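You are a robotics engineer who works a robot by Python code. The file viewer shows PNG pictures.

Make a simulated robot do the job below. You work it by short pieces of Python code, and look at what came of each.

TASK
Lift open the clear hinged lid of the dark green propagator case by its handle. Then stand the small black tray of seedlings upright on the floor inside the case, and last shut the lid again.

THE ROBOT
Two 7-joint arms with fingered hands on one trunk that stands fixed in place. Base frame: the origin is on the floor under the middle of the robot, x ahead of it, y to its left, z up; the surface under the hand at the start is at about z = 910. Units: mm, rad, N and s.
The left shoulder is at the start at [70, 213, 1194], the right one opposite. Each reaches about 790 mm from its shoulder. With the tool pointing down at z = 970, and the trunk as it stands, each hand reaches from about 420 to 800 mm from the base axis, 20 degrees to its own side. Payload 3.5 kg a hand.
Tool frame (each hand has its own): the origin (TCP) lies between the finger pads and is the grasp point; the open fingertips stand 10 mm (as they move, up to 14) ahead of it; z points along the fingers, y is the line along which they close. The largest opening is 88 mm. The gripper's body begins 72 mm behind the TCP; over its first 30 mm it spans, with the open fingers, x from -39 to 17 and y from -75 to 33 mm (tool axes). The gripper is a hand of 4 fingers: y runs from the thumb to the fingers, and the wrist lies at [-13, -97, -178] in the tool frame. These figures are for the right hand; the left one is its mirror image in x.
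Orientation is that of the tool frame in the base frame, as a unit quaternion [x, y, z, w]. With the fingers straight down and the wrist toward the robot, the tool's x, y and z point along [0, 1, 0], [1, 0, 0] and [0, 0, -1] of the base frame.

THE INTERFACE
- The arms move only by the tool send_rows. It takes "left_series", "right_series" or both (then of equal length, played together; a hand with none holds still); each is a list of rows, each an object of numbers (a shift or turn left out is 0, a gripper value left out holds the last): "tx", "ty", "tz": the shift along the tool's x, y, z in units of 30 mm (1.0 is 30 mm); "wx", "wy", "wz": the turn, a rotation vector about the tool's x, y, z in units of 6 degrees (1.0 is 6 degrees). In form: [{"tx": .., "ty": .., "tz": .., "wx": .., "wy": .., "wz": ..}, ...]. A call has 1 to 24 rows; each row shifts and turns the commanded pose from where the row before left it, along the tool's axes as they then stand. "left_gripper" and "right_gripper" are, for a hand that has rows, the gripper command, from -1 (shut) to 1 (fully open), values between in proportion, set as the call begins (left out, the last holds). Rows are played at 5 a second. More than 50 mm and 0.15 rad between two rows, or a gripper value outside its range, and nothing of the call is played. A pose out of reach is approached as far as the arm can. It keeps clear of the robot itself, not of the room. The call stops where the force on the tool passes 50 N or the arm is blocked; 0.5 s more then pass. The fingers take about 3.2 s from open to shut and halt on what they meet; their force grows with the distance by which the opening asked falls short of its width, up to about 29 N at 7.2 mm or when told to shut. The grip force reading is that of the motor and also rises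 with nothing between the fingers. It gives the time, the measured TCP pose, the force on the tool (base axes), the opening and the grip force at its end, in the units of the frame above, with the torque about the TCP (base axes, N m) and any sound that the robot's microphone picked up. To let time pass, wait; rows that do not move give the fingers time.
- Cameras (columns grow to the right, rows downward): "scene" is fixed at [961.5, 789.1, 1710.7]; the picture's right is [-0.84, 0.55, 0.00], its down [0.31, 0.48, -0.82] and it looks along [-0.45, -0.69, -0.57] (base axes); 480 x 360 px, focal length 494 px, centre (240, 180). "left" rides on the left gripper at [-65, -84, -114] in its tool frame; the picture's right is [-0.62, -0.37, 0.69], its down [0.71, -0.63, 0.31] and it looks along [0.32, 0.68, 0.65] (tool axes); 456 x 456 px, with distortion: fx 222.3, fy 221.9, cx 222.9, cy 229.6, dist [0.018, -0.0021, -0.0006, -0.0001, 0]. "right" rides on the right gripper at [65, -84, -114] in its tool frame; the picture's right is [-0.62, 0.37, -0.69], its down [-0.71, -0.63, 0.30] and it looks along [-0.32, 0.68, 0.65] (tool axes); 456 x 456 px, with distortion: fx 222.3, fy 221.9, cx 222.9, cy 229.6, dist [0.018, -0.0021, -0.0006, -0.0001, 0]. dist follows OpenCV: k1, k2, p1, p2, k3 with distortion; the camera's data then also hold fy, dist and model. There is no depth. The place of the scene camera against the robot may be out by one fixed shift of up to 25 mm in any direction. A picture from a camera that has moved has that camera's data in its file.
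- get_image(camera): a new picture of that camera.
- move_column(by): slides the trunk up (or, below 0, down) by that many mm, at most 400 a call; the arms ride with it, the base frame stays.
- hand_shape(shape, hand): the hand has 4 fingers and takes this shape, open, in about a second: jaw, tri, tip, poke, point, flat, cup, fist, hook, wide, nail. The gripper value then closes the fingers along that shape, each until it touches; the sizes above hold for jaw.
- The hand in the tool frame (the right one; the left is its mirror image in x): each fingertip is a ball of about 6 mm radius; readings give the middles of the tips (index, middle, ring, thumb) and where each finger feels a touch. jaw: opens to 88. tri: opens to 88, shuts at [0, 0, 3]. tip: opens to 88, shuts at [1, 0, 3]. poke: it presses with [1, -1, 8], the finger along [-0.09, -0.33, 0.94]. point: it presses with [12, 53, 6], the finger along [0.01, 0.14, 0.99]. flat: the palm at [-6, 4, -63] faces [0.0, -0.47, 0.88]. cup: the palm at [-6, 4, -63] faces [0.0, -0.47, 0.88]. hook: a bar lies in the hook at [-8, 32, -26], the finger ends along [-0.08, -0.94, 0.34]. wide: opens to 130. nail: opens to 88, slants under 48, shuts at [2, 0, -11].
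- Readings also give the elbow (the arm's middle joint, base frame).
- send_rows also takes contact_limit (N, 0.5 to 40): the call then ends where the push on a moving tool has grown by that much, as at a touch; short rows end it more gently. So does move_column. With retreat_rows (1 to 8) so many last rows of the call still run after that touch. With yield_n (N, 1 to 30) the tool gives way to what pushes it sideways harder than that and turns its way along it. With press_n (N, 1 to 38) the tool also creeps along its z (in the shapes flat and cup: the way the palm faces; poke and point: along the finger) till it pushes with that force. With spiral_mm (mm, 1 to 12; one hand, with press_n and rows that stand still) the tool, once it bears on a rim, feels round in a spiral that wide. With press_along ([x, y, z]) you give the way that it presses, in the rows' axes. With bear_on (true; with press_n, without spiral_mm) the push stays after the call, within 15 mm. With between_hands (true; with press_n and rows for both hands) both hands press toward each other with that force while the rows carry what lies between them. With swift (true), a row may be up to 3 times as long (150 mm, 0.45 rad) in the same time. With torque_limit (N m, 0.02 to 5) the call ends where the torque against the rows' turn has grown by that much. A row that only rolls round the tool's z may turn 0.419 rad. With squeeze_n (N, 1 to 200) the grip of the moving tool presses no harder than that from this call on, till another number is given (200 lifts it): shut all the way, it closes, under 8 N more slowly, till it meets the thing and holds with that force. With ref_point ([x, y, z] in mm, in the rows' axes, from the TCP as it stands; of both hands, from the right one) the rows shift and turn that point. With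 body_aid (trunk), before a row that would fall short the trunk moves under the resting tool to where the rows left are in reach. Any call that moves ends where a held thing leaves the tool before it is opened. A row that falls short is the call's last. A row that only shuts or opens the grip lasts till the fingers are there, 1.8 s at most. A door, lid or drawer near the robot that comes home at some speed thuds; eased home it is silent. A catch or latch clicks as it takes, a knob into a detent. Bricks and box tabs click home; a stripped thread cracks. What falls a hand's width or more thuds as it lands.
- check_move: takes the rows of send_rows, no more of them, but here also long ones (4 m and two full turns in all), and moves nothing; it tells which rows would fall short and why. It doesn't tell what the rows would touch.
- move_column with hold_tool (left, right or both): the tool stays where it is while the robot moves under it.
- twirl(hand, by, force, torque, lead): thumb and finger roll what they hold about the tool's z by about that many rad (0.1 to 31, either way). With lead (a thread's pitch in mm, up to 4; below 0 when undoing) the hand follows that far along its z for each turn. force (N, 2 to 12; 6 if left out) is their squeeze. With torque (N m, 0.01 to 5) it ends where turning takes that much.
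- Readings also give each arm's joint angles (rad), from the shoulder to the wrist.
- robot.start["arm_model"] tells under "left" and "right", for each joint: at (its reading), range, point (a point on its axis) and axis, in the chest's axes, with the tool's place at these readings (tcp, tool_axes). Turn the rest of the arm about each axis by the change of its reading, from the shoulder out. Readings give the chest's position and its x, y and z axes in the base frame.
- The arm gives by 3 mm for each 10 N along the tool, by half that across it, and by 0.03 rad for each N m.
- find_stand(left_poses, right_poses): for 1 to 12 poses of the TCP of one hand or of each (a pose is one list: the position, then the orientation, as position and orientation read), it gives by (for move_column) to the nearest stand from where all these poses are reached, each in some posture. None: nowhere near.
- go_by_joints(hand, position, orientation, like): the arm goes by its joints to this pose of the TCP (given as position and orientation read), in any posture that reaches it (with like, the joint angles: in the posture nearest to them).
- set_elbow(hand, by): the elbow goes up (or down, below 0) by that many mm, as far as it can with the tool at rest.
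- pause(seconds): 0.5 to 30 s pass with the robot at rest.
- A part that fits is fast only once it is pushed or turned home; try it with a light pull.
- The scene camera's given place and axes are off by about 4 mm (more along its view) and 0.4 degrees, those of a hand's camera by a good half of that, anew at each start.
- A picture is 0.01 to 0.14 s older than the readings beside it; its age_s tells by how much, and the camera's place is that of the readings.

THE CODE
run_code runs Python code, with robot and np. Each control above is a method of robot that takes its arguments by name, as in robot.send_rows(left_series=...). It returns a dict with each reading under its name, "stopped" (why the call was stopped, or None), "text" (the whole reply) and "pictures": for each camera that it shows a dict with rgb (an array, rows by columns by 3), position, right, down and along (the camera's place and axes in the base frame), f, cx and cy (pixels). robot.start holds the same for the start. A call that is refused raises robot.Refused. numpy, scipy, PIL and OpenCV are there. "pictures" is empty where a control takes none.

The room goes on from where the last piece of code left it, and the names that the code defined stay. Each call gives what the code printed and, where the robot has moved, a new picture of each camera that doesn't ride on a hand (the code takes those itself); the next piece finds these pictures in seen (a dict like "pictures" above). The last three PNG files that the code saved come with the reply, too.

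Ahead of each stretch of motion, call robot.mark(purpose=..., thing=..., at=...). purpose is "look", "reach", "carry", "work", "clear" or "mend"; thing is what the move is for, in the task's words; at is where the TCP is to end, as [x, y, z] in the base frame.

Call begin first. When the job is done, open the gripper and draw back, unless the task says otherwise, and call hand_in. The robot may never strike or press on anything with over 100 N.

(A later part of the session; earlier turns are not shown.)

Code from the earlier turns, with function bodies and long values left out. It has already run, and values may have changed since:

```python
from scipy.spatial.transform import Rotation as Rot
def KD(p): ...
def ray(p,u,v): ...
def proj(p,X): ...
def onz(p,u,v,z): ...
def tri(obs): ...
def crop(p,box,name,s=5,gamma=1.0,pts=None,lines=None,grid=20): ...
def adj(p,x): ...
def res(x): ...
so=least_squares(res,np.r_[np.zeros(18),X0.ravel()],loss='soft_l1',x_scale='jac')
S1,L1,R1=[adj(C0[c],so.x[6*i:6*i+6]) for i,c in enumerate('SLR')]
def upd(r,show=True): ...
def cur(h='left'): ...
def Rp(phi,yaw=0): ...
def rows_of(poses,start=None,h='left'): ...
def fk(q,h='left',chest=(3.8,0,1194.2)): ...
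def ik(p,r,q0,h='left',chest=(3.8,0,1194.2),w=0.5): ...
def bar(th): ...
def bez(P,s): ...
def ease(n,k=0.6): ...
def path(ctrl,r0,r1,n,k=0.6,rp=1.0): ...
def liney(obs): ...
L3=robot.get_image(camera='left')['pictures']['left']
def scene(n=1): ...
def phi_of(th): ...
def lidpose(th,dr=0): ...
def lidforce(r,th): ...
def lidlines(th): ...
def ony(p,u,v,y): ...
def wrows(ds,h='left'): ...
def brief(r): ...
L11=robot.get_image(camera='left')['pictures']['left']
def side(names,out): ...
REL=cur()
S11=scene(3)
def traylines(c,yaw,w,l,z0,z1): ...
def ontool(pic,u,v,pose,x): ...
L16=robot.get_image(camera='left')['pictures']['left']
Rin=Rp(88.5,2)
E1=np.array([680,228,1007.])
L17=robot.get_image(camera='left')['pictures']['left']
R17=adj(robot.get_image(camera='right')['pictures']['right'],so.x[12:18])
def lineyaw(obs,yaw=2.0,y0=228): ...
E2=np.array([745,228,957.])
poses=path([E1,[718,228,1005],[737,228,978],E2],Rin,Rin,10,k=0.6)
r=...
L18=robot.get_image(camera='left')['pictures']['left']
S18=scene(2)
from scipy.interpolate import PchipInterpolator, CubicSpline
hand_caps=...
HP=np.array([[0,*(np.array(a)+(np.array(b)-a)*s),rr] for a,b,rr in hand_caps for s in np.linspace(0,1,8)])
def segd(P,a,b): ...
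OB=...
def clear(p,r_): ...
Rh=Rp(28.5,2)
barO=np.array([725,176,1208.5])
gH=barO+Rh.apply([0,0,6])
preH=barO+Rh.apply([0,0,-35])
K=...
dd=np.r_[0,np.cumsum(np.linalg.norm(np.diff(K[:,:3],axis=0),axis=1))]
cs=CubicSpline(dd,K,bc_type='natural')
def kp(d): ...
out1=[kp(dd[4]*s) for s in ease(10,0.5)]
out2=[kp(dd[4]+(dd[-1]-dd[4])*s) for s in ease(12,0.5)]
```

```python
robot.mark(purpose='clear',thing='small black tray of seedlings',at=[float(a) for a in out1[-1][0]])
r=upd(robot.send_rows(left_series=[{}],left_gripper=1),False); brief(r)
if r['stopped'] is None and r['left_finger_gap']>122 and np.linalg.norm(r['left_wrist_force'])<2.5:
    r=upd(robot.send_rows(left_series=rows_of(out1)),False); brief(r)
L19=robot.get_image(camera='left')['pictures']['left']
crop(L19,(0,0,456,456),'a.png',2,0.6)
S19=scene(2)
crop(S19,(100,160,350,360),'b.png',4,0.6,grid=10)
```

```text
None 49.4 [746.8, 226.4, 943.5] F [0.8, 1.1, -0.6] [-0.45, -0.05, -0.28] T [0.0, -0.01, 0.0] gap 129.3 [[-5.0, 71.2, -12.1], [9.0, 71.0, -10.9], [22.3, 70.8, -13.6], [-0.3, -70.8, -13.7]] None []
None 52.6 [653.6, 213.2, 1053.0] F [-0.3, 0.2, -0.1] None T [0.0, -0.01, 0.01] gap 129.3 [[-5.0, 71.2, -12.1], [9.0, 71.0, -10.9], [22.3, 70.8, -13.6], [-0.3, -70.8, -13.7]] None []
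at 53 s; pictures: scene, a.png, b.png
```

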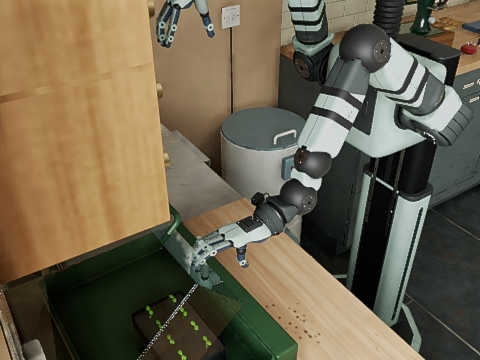

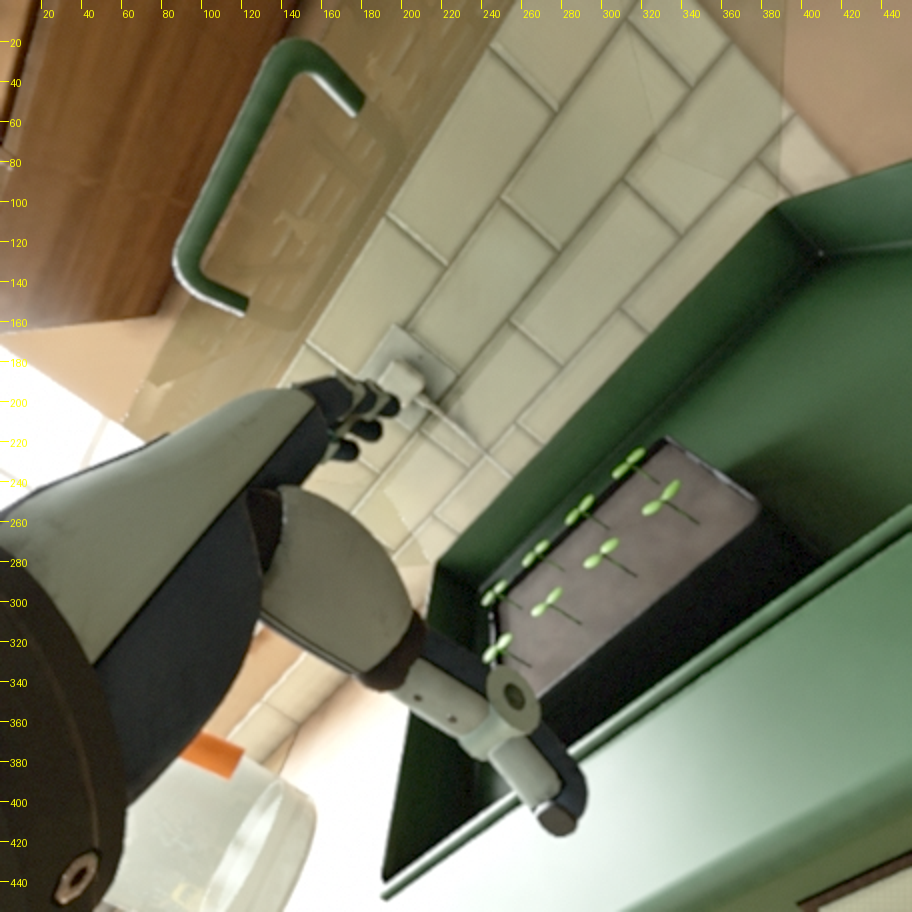

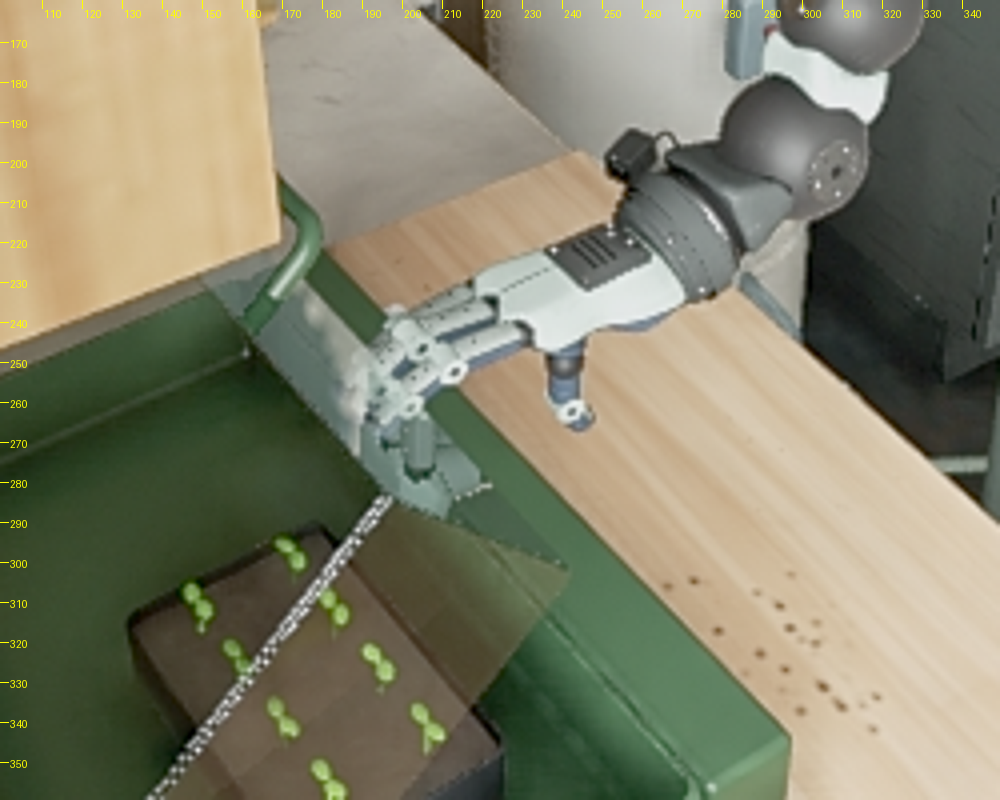

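```python
print('bar',lineyaw([(R17,75,73),(L11,240,252),(S11,171,206),(L19,116,81)],y0=176))
print('feet',tri([(L19,179,53),(L11,310,242)]),tri([(L19,122,153),(S11,160,242)]))
robot.mark(purpose='reach',thing='handle of the clear hinged lid',at=[float(a) for a in gH])
r=upd(robot.send_rows(left_series=rows_of(out2),left_gripper=-0.54)); brief(r)
L20=robot.get_image(camera='left')['pictures']['left']
crop(L20,(100,150,400,400),'a.png',3,0.6,lines=[[barO+[1.4,-40,0],barO+[-1.4,40,0]]])
```

```text
bar (array([ 721.9, 1208.1]), array([ 0.7, -0.5, -1. , -0.6]))
feet (array([ 743.4,  129.1, 1184.4]), [1.8, 2.5]) (array([ 765.7,  241.5, 1193.6]), [3.1, 2.0])
{'stopped': None, 't': 55.5, 'left_position': [693.1, 176.4, 1224.7], 'left_orientation': [0.597, 0.62, 0.364, 0.355], 'left_wrist_force': [0.1, -1.2, 0.1], 'left_wrist_torque': [0.0, 0.01, 0.03], 'left_finger_gap': 28.8, 'left_grasp_force': 0.1, 'left_joint angles': [2.522, -0.134, 0.038, 1.756, 0.26, 0.93, 0.281], 'left_elbow': [264.6, 173.8, 1416.7]}
None 55.5 [693.1, 176.4, 1224.7] F [0.1, -1.2, 0.1] None T [0.0, 0.01, 0.03] gap 28.8 [[-4.8, 19.6, 2.8], [8.5, 19.2, 2.6], [23.4, 21.6, 0.0], [-0.1, -19.1, 2.2]] None []
at 55 s; pictures: scene, a.png
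```

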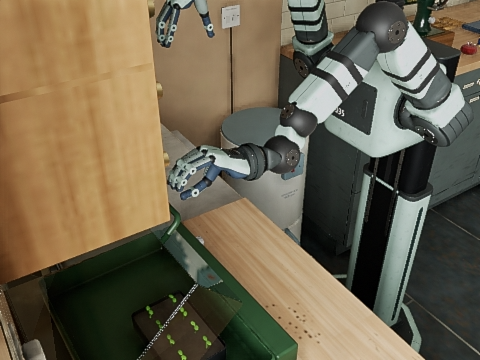

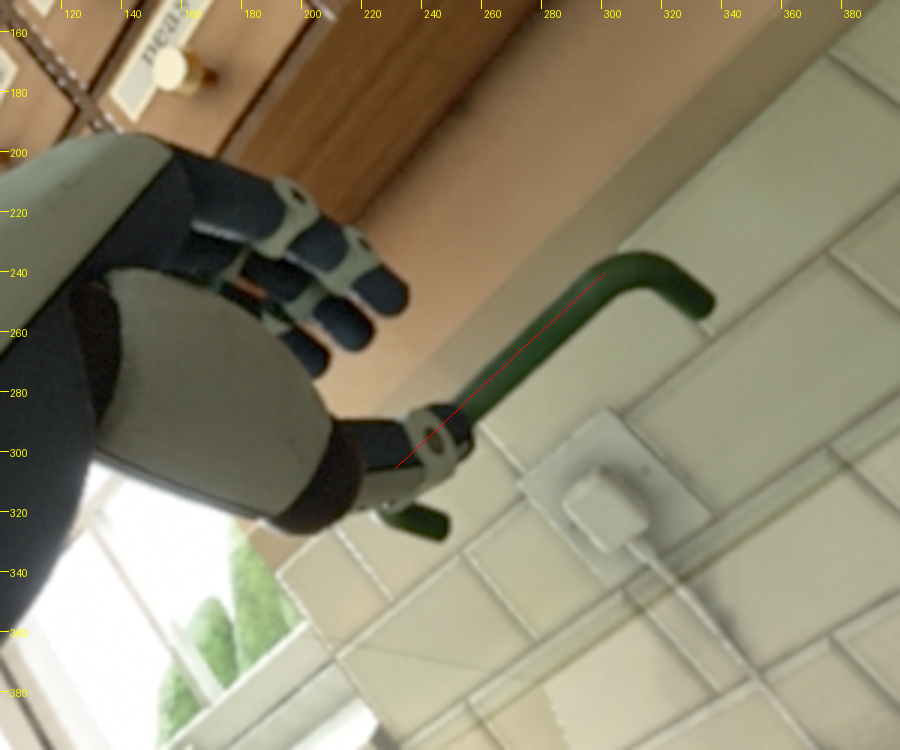

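```python
barO=np.array([723,176,1208.]); gH=barO+Rh.apply([0,0,9])
p0,r0=cur()
r=upd(robot.send_rows(left_series=rows_of(path([p0,gH],r0,Rh,5))),False); brief(r)
assert r['stopped'] is None and np.linalg.norm(r['left_wrist_force'])<3
r=upd(robot.send_rows(left_series=[{}],left_gripper=-1,squeeze_n=14),False); brief(r)
Y2=Rot.from_euler('z',2,degrees=True)
H2=barO+Y2.apply([194,0,-233])
def closepose(th):
    b=H2+Y2.apply(Rot.from_euler('y',th-41.8,degrees=True).apply([-194,0,233]))
    r_=Rp(28.5+(41.8-th)*0.30,2); return b+r_.apply([0,0,9]),r_
def cf(r,th):
    F=np.array(r.get('left_mean force',r['left_wrist_force'])); e=Y2.apply(Rot.from_euler('y',th-41.8,degrees=True).apply([-194,0,233]))/303.2; t=np.cross([0,1,0],e)
    print('rad',round(F@e,1),'tan',round(F@t,1),'err',(np.array(r['left_position'])-closepose(th)[0]).round(1))
print(closepose(0)[0])
if r.get('left_touch') and np.linalg.norm(r['left_wrist_force'])<8:
    robot.mark(purpose='work',thing='clear hinged lid, shut by its handle',at=[float(a) for a in closepose(0)[0]])
    r=upd(robot.send_rows(left_series=rows_of([closepose(41.8-21.8*s) for s in ease(10,0.5)],start=closepose(41.8))),False); brief(r); cf(r,20)
L21=robot.get_image(camera='left')['pictures']['left']
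crop(L21,(0,0,456,456),'a.png',2,0.6)
```

```text
None 56.9 [733.6, 176.7, 1202.3] F [-0.1, 0.0, -0.3] None T [0.02, 0.01, 0.02] gap 30.4 [[-4.4, 21.4, 1.9], [8.9, 21.2, 2.8], [23.4, 21.6, 0.0], [-0.1, -22.3, 2.0]] None []
None 58.6 [733.4, 176.4, 1202.5] F [0.4, 0.5, -0.2] [0.04, -0.05, -0.01] T [-0.05, 0.0, 0.01] gap 0.0 [[-4.4, 3.1, 3.3], [8.9, 2.5, 1.7], [23.5, 2.2, 0.4], [0.5, -6.7, 2.9]] [[-4.8, 3.2, -10.2], None, None, [-1.0, -6.2, -7.4]] []
[ 623.92424398  172.54019836 1013.4793369 ]
None 61.1 [662.2, 173.6, 1113.6] F [4.6, -2.1, -0.2] None T [0.0, -0.04, -0.01] gap 0.0 [[-2.2, 2.5, 3.6], [9.4, -1.1, 1.9], [22.3, -3.0, -1.0], [-0.1, -5.6, 1.9]] [[-3.8, 3.5, -11.3], None, [25.1, 0.9, -9.6], None] []
rad -4.1 tan 2.0 err [ 4.4 -0.1 -0.5]
at 61 s; pictures: scene, a.png
```

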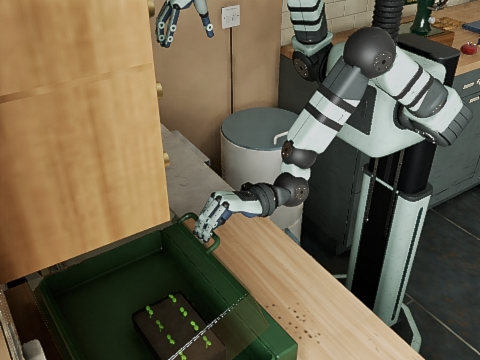

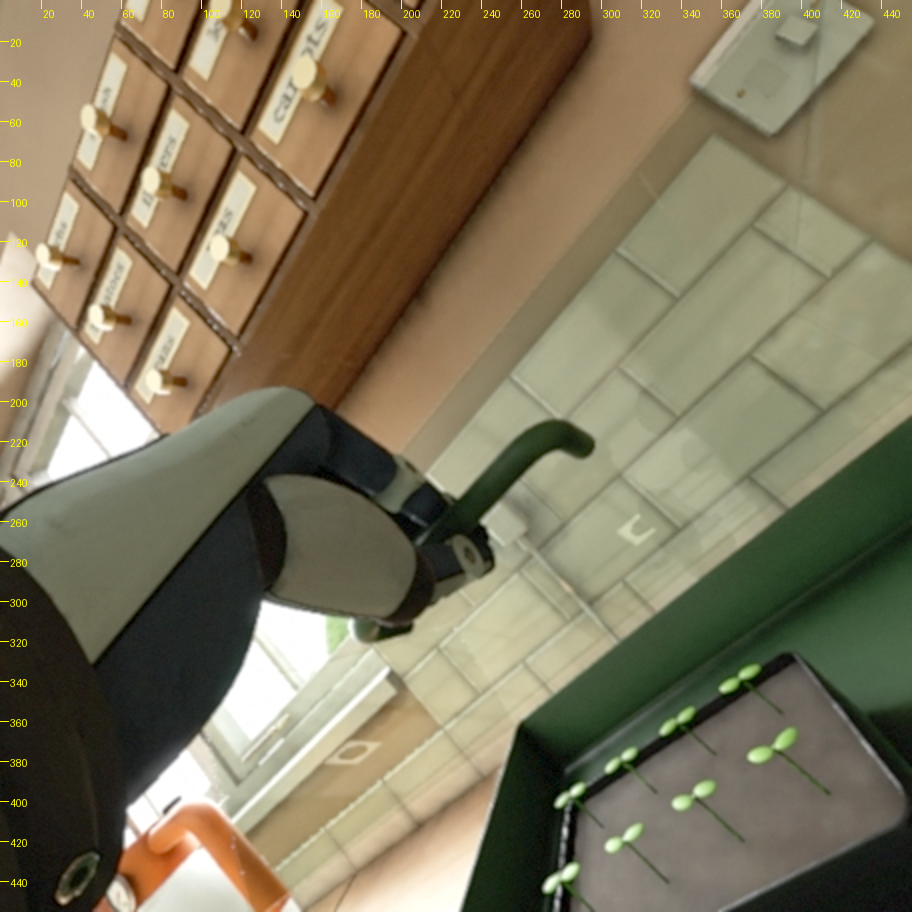

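```python
start=closepose(20)
def closepose2(th):
    b=H2+Y2.apply(Rot.from_euler('y',th-41.8,degrees=True).apply([-194,0,233]))
    r_=Rp(35.04+(20-th)*0.1,2); return b+r_.apply([0,0,9]),r_
r=upd(robot.send_rows(left_series=rows_of([closepose2(20-17.5*s) for s in ease(10,0.7)],start=start)),False); brief(r); cf(r,2.5)
if r['stopped'] is None and np.linalg.norm(r['left_wrist_force'])<9:
    r=upd(robot.send_rows(left_series=rows_of([closepose2(2.5-4.2*s) for s in ease(9,0)],start=closepose2(2.5)),contact_limit=4),False); brief(r); cf(r,0)
print(r['text'][:200])
L22=robot.get_image(camera='left')['pictures']['left']
crop(L22,(0,0,456,456),'a.png',2,0.6)
S22=scene(2)
crop(S22,(30,170,330,360),'b.png',4,0.6)
```

```text
None 63.6 [632.6, 173.6, 1027.8] F [3.9, -1.2, 0.3] None T [-0.05, 0.0, 0.05] gap 0.0 [[-7.5, 1.8, 3.4], [9.4, -1.1, 1.9], [23.6, -4.7, -1.4], [-0.5, -3.6, 0.7]] [[-6.8, 3.7, -13.3], None, [25.1, 2.0, -12.8], [-1.0, -3.9, -7.5]] []
rad -3.7 tan 1.0 err [6.4 1.  1.2]
stopped in row 9 (left hand): the force on the tool changed by as much as was asked; the commanded pose now lies on the row's line, as far along as the tool got 65.8 [628.3, 173.8, 1010.4] F [1.7, -0.4, 0.7] None T [-0.08, -0.01, 0.07] gap 0.0 [[-7.5, 1.8, 3.4], [9.4, -1.1, 1.9], [23.6, -4.7, -1.4], [-1.4, -3.2, 2.4]] [[-8.0, 2.1, -12.7], None, [24.2, 1.4, -13.2], [-2.1, -3.6, -4.9]] []
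rad -1.6 tan 0.9 err [ 4.4  1.3 -3.1]
t: 65.8
left_position: [628.3, 173.8, 1010.4]
left_orientation: [0.62, 0.643, 0.323, 0.312]
left_wrist_force: [1.7, -0.4, 0.7]
left_wrist_torque: [-0.08, -0.01, 0.07]
left_finger_gap: 0.0
left_grasp_f
at 66 s; pictures: scene, a.png, b.png
```

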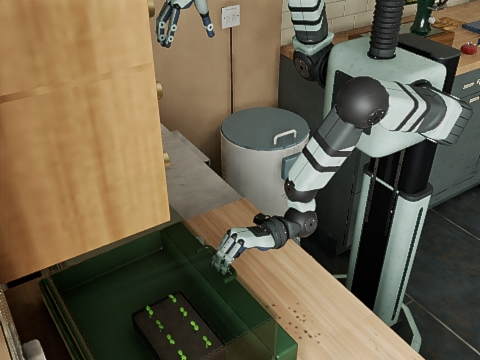

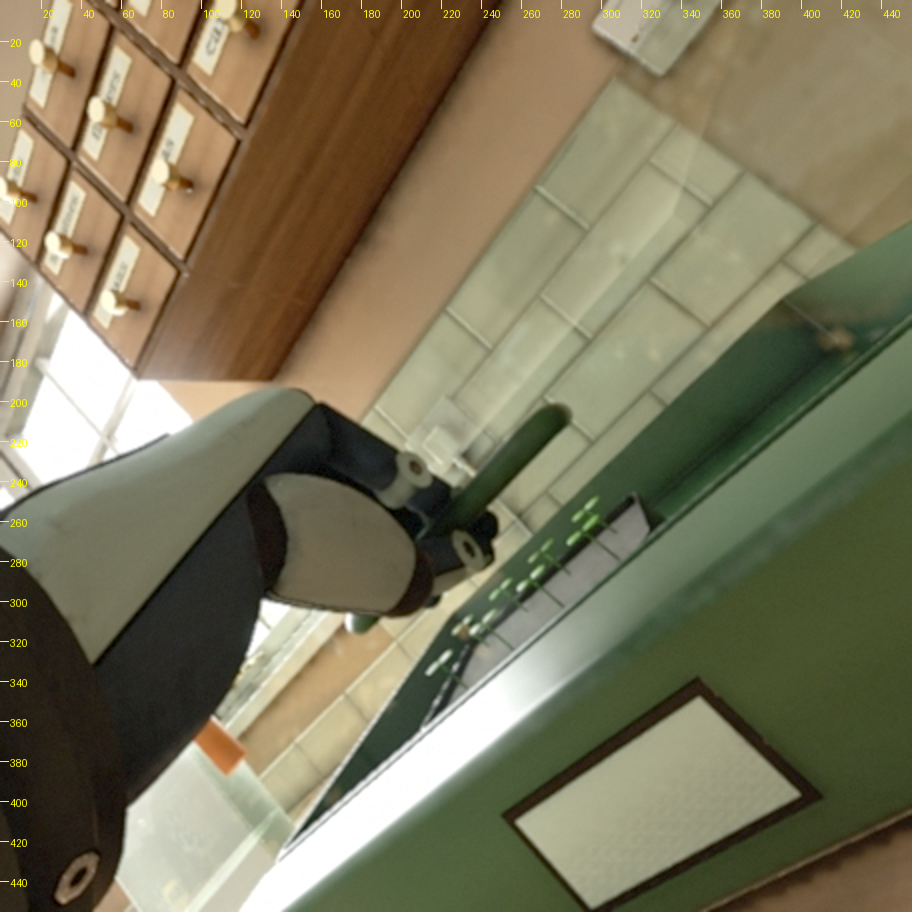

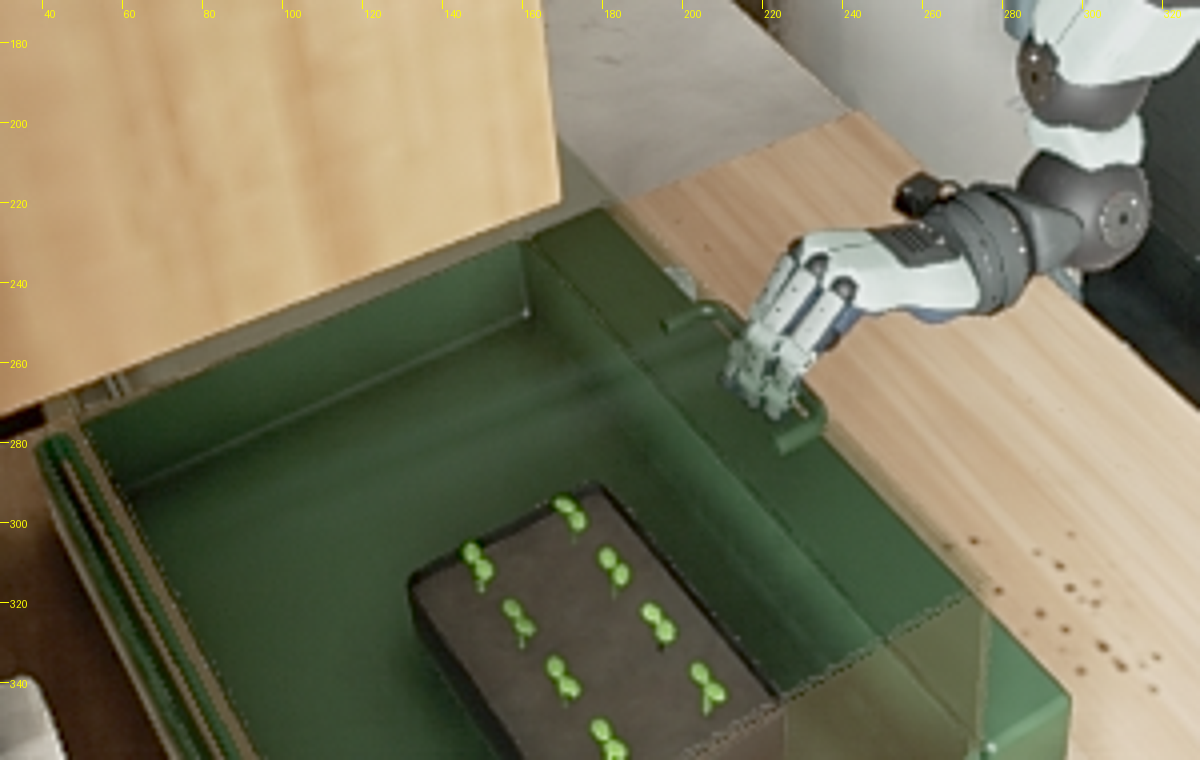

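```python
R22=adj(robot.get_image(camera='right')['pictures']['right'],so.x[12:18])
def onx(p,u,v,x):
    o,d=ray(p,u,v); return (o+d*(x-o[0])/d[0]).round(1)
print('bar now',onx(L22,255,229,618),'before',onx(L3,260,238.5,593))
print('feet now',onz(S22,196,250.3,1019.5),onz(S22,224,280.3,1019.5),'before',onz(S1,208.5,247.3,1019.5),onz(S1,235.5,278,1019.5))
print('case now',onz(S22,296.5,343.5,967),onz(S22,180,221.3,967),'before',onz(S1,306,343,967),onz(S1,193.5,218.5,967))
crop(L22,(120,130,456,456),'a.png',3,0.5)
crop(L3,(120,130,456,456),'b.png',3,0.5)
```

```text
bar now [ 618.   139.5 1019.9] before [ 593.   146.  1018.9]
feet now [ 646.81905465  123.78118076 1019.5       ] [ 642.69050449  223.27771331 1019.5       ] before [ 621.56760616  129.91317909 1019.5       ] [ 621.65239097  230.13445551 1019.5       ]
case now [589.80999092 377.74407215 967.        ] [605.32852582 -32.25938197 967.        ] before [575.20473048 386.08611748 967.        ] [574.35653426 -24.05506496 967.        ]
at 66 s; pictures: a.png, b.png
```

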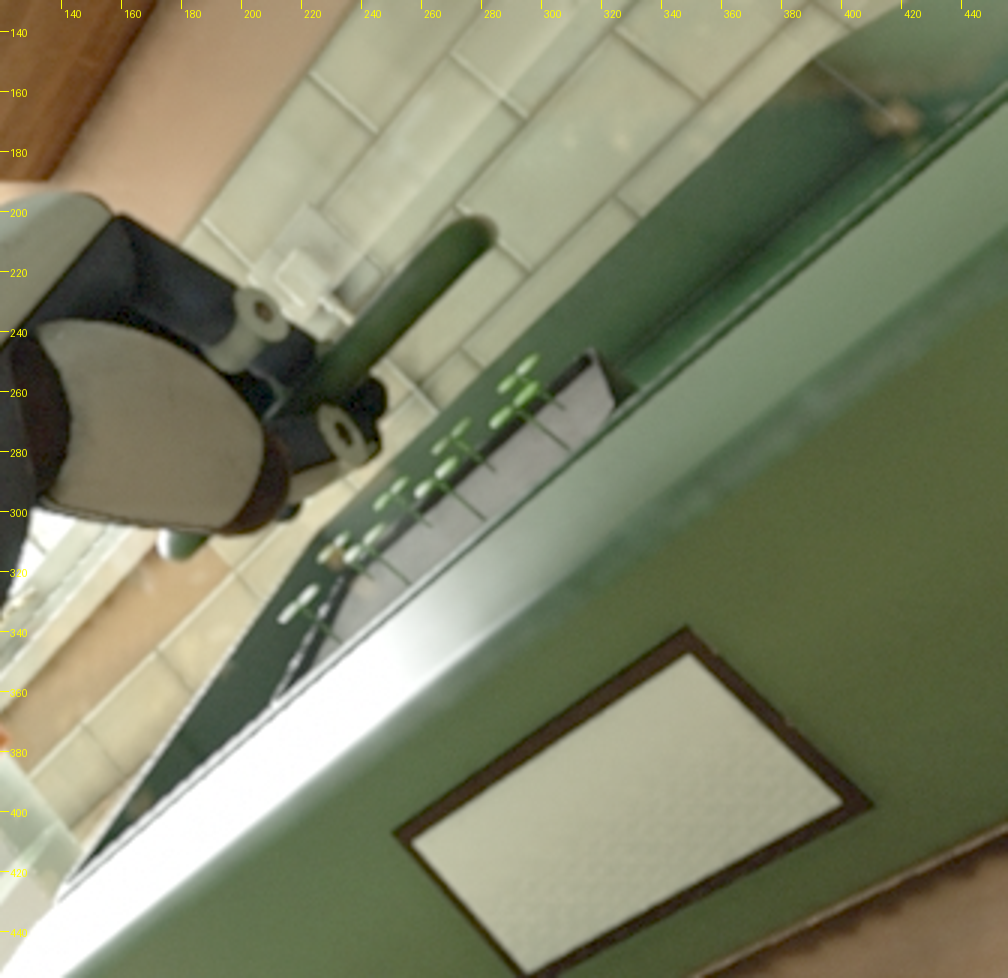

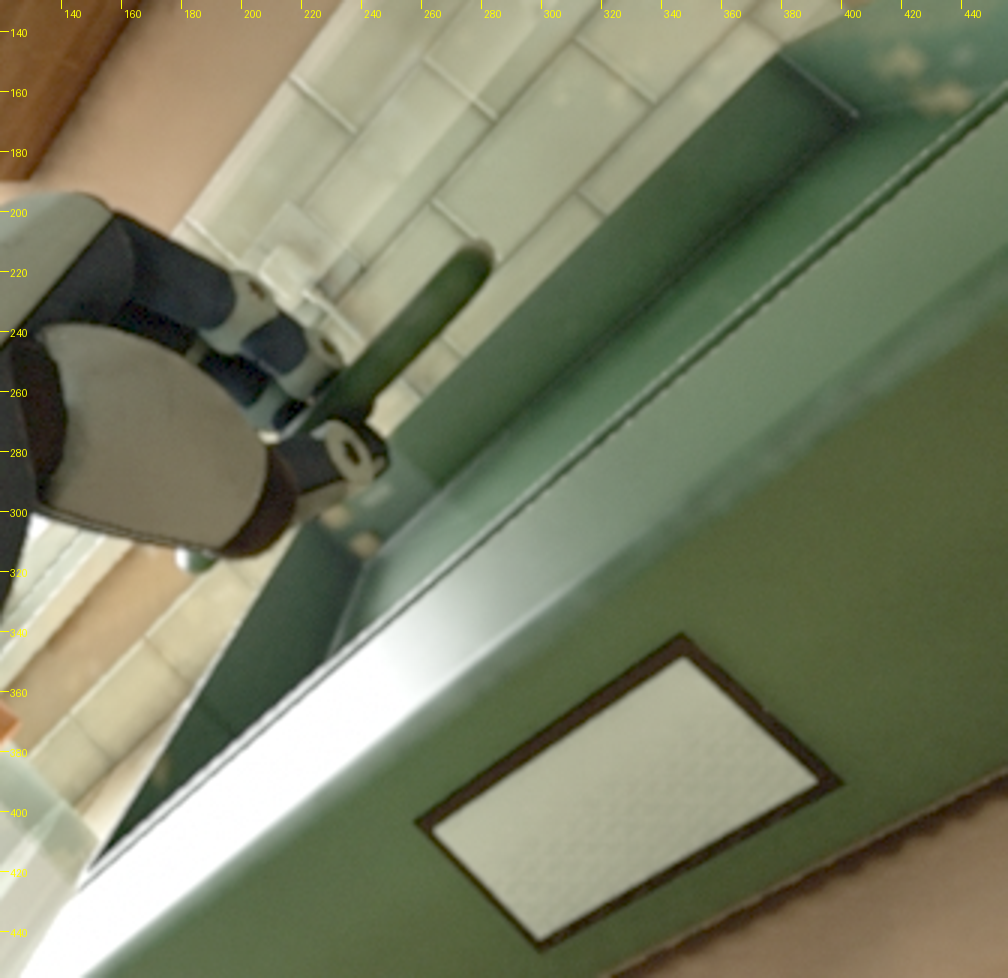

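```python
p0,r0=cur()
end=np.array([530,190,1105.])
robot.mark(purpose='clear',thing='handle of the clear hinged lid',at=[float(a) for a in end])
r=upd(robot.send_rows(left_series=[{'ty':0.03,'tz':-0.02},{'ty':0.02,'tz':-0.04},{'tz':-0.06},{'tz':-0.07},{'tz':-0.07}],left_gripper=-0.6),False); brief(r)
if r['stopped'] is None and r['left_finger_gap']>18:
    p0,r0=cur()
    poses=path([p0,p0+r0.apply([0,0,-60]),end],r0,Rp(44,2),9)
    print(robot.check_move(left_series=rows_of(poses))['text'])
    r=upd(robot.send_rows(left_series=rows_of(poses),left_gripper=0.35),False); brief(r)
L23=robot.get_image(camera='left')['pictures']['left']
crop(L23,(0,0,456,456),'a.png',2,0.6)
S23=scene(2)
crop(S23,(30,170,330,360),'b.png',4,0.6)
R23=adj(robot.get_image(camera='right')['pictures']['right'],so.x[12:18])
crop(R23,(0,0,220,300),'c.png',4,0.6)
```

```text
None 67.2 [623.4, 174.5, 1017.8] F [-0.2, -0.7, -0.4] None T [-0.01, 0.0, 0.02] gap 29.1 [[-4.6, 20.7, 2.3], [8.7, 17.6, 3.1], [22.5, 16.5, -0.7], [0.0, -23.6, 2.1]] None []
every row is in reach
left fingertips at the last pose, as now bent (base frame): [[545.0, 185.0, 1119.0], [543.0, 199.0, 1116.0], [540.0, 213.0, 1117.0], [514.0, 189.0, 1087.0]]
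None 69.6 [530.3, 192.6, 1104.4] F [0.3, 0.6, 0.0] None T [-0.02, 0.01, -0.01] gap 87.9 [[-5.6, 48.9, 2.5], [9.5, 49.7, 2.6], [23.3, 49.1, -0.1], [-0.3, -49.0, 1.0]] None []
at 70 s; pictures: scene, a.png, b.png, c.png
```

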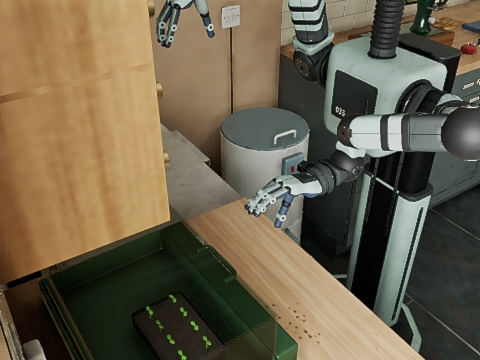

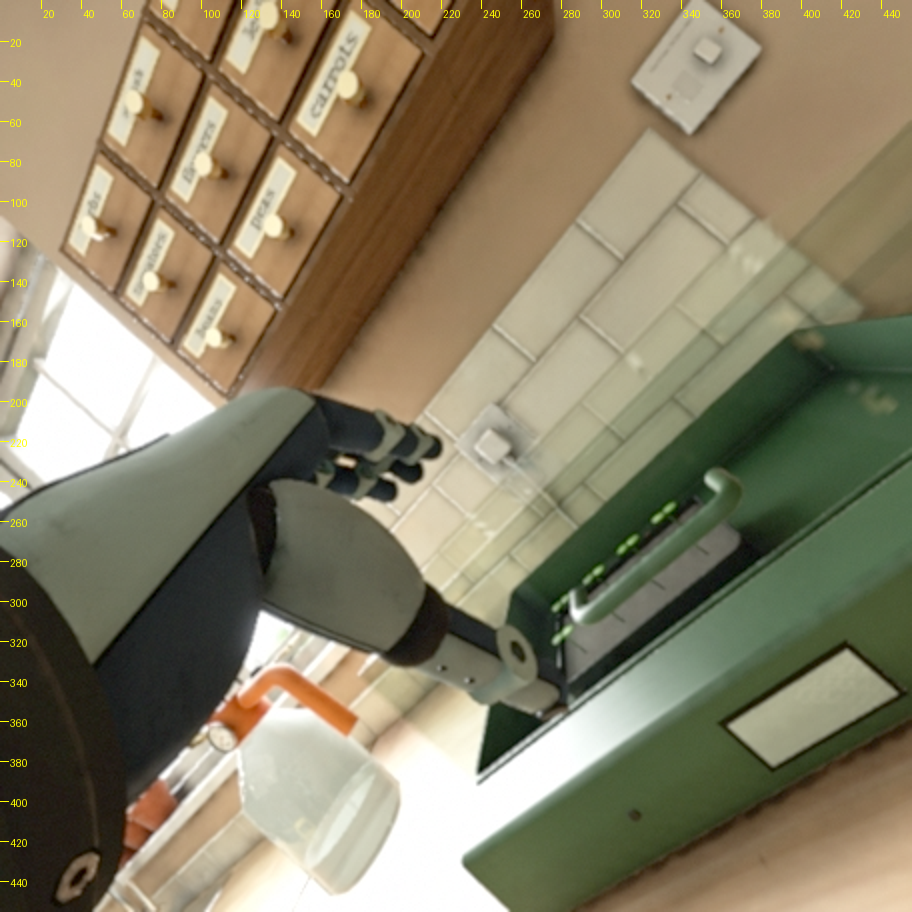

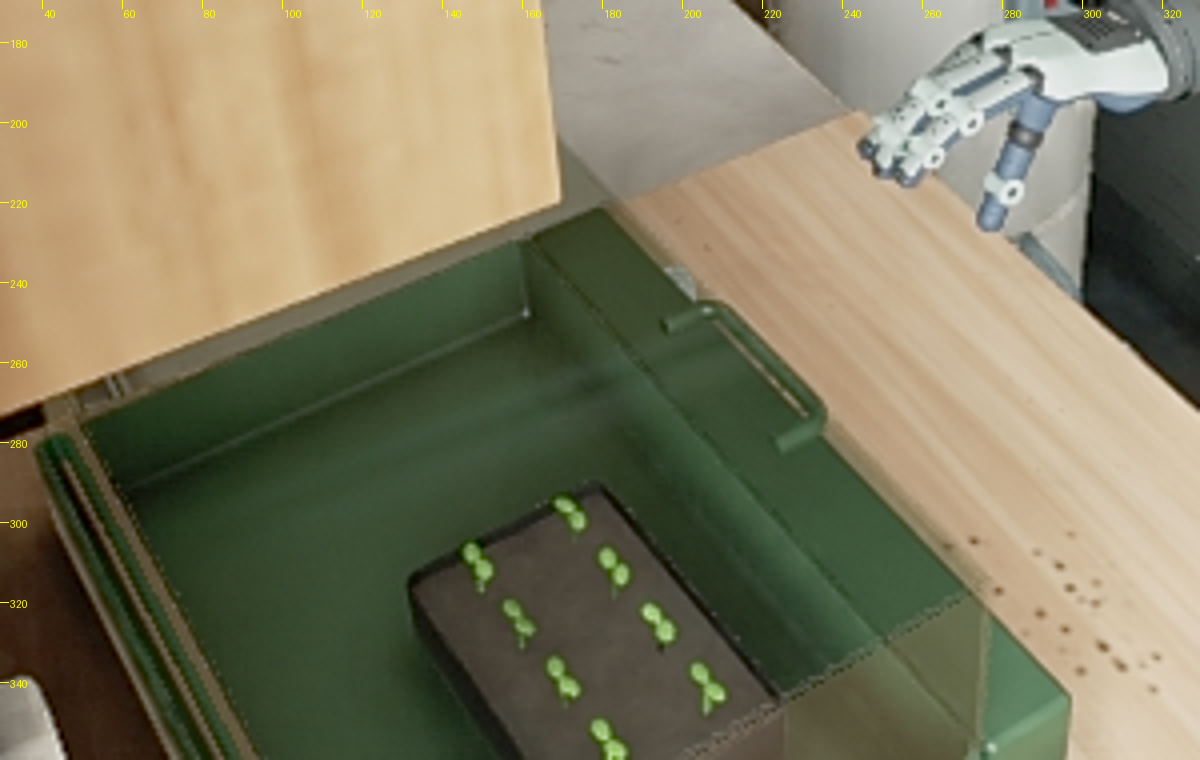

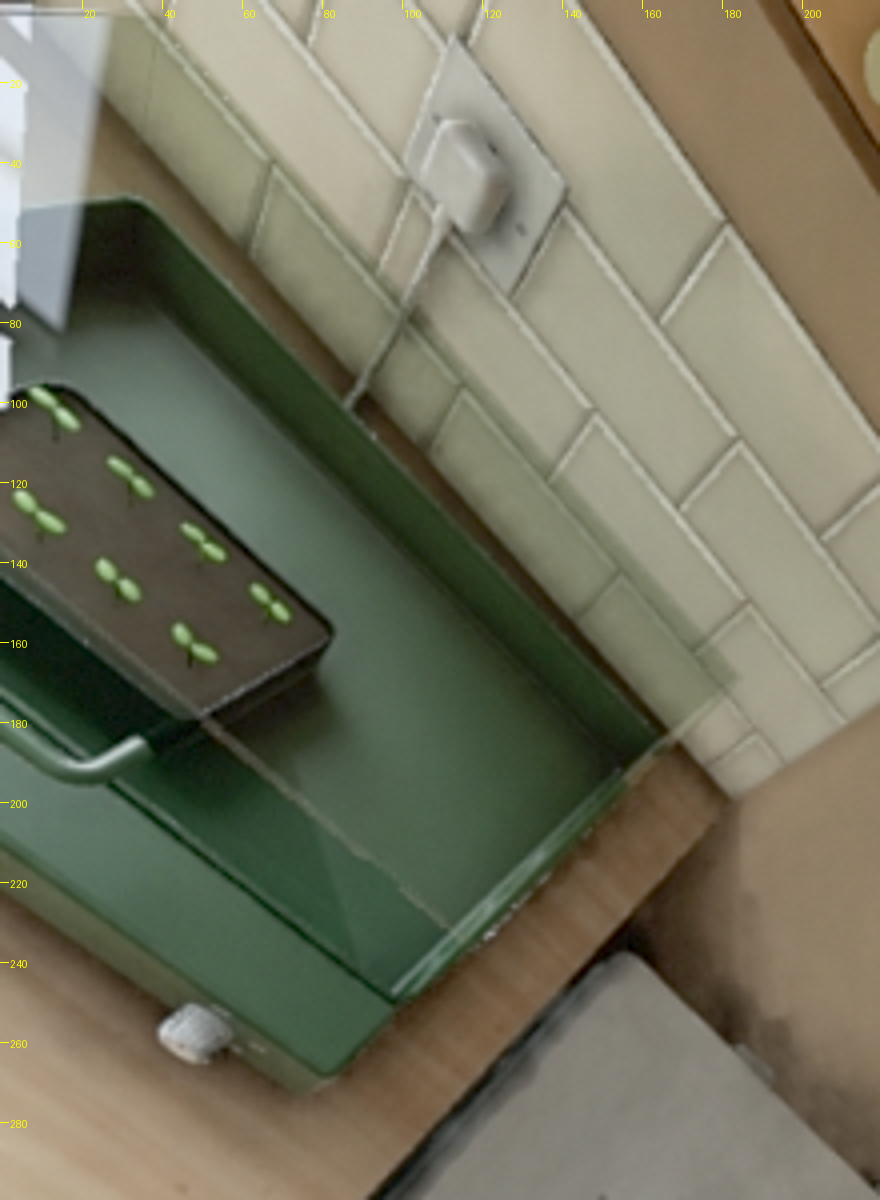

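Request:
hand_in()

```text
Handed in.
```

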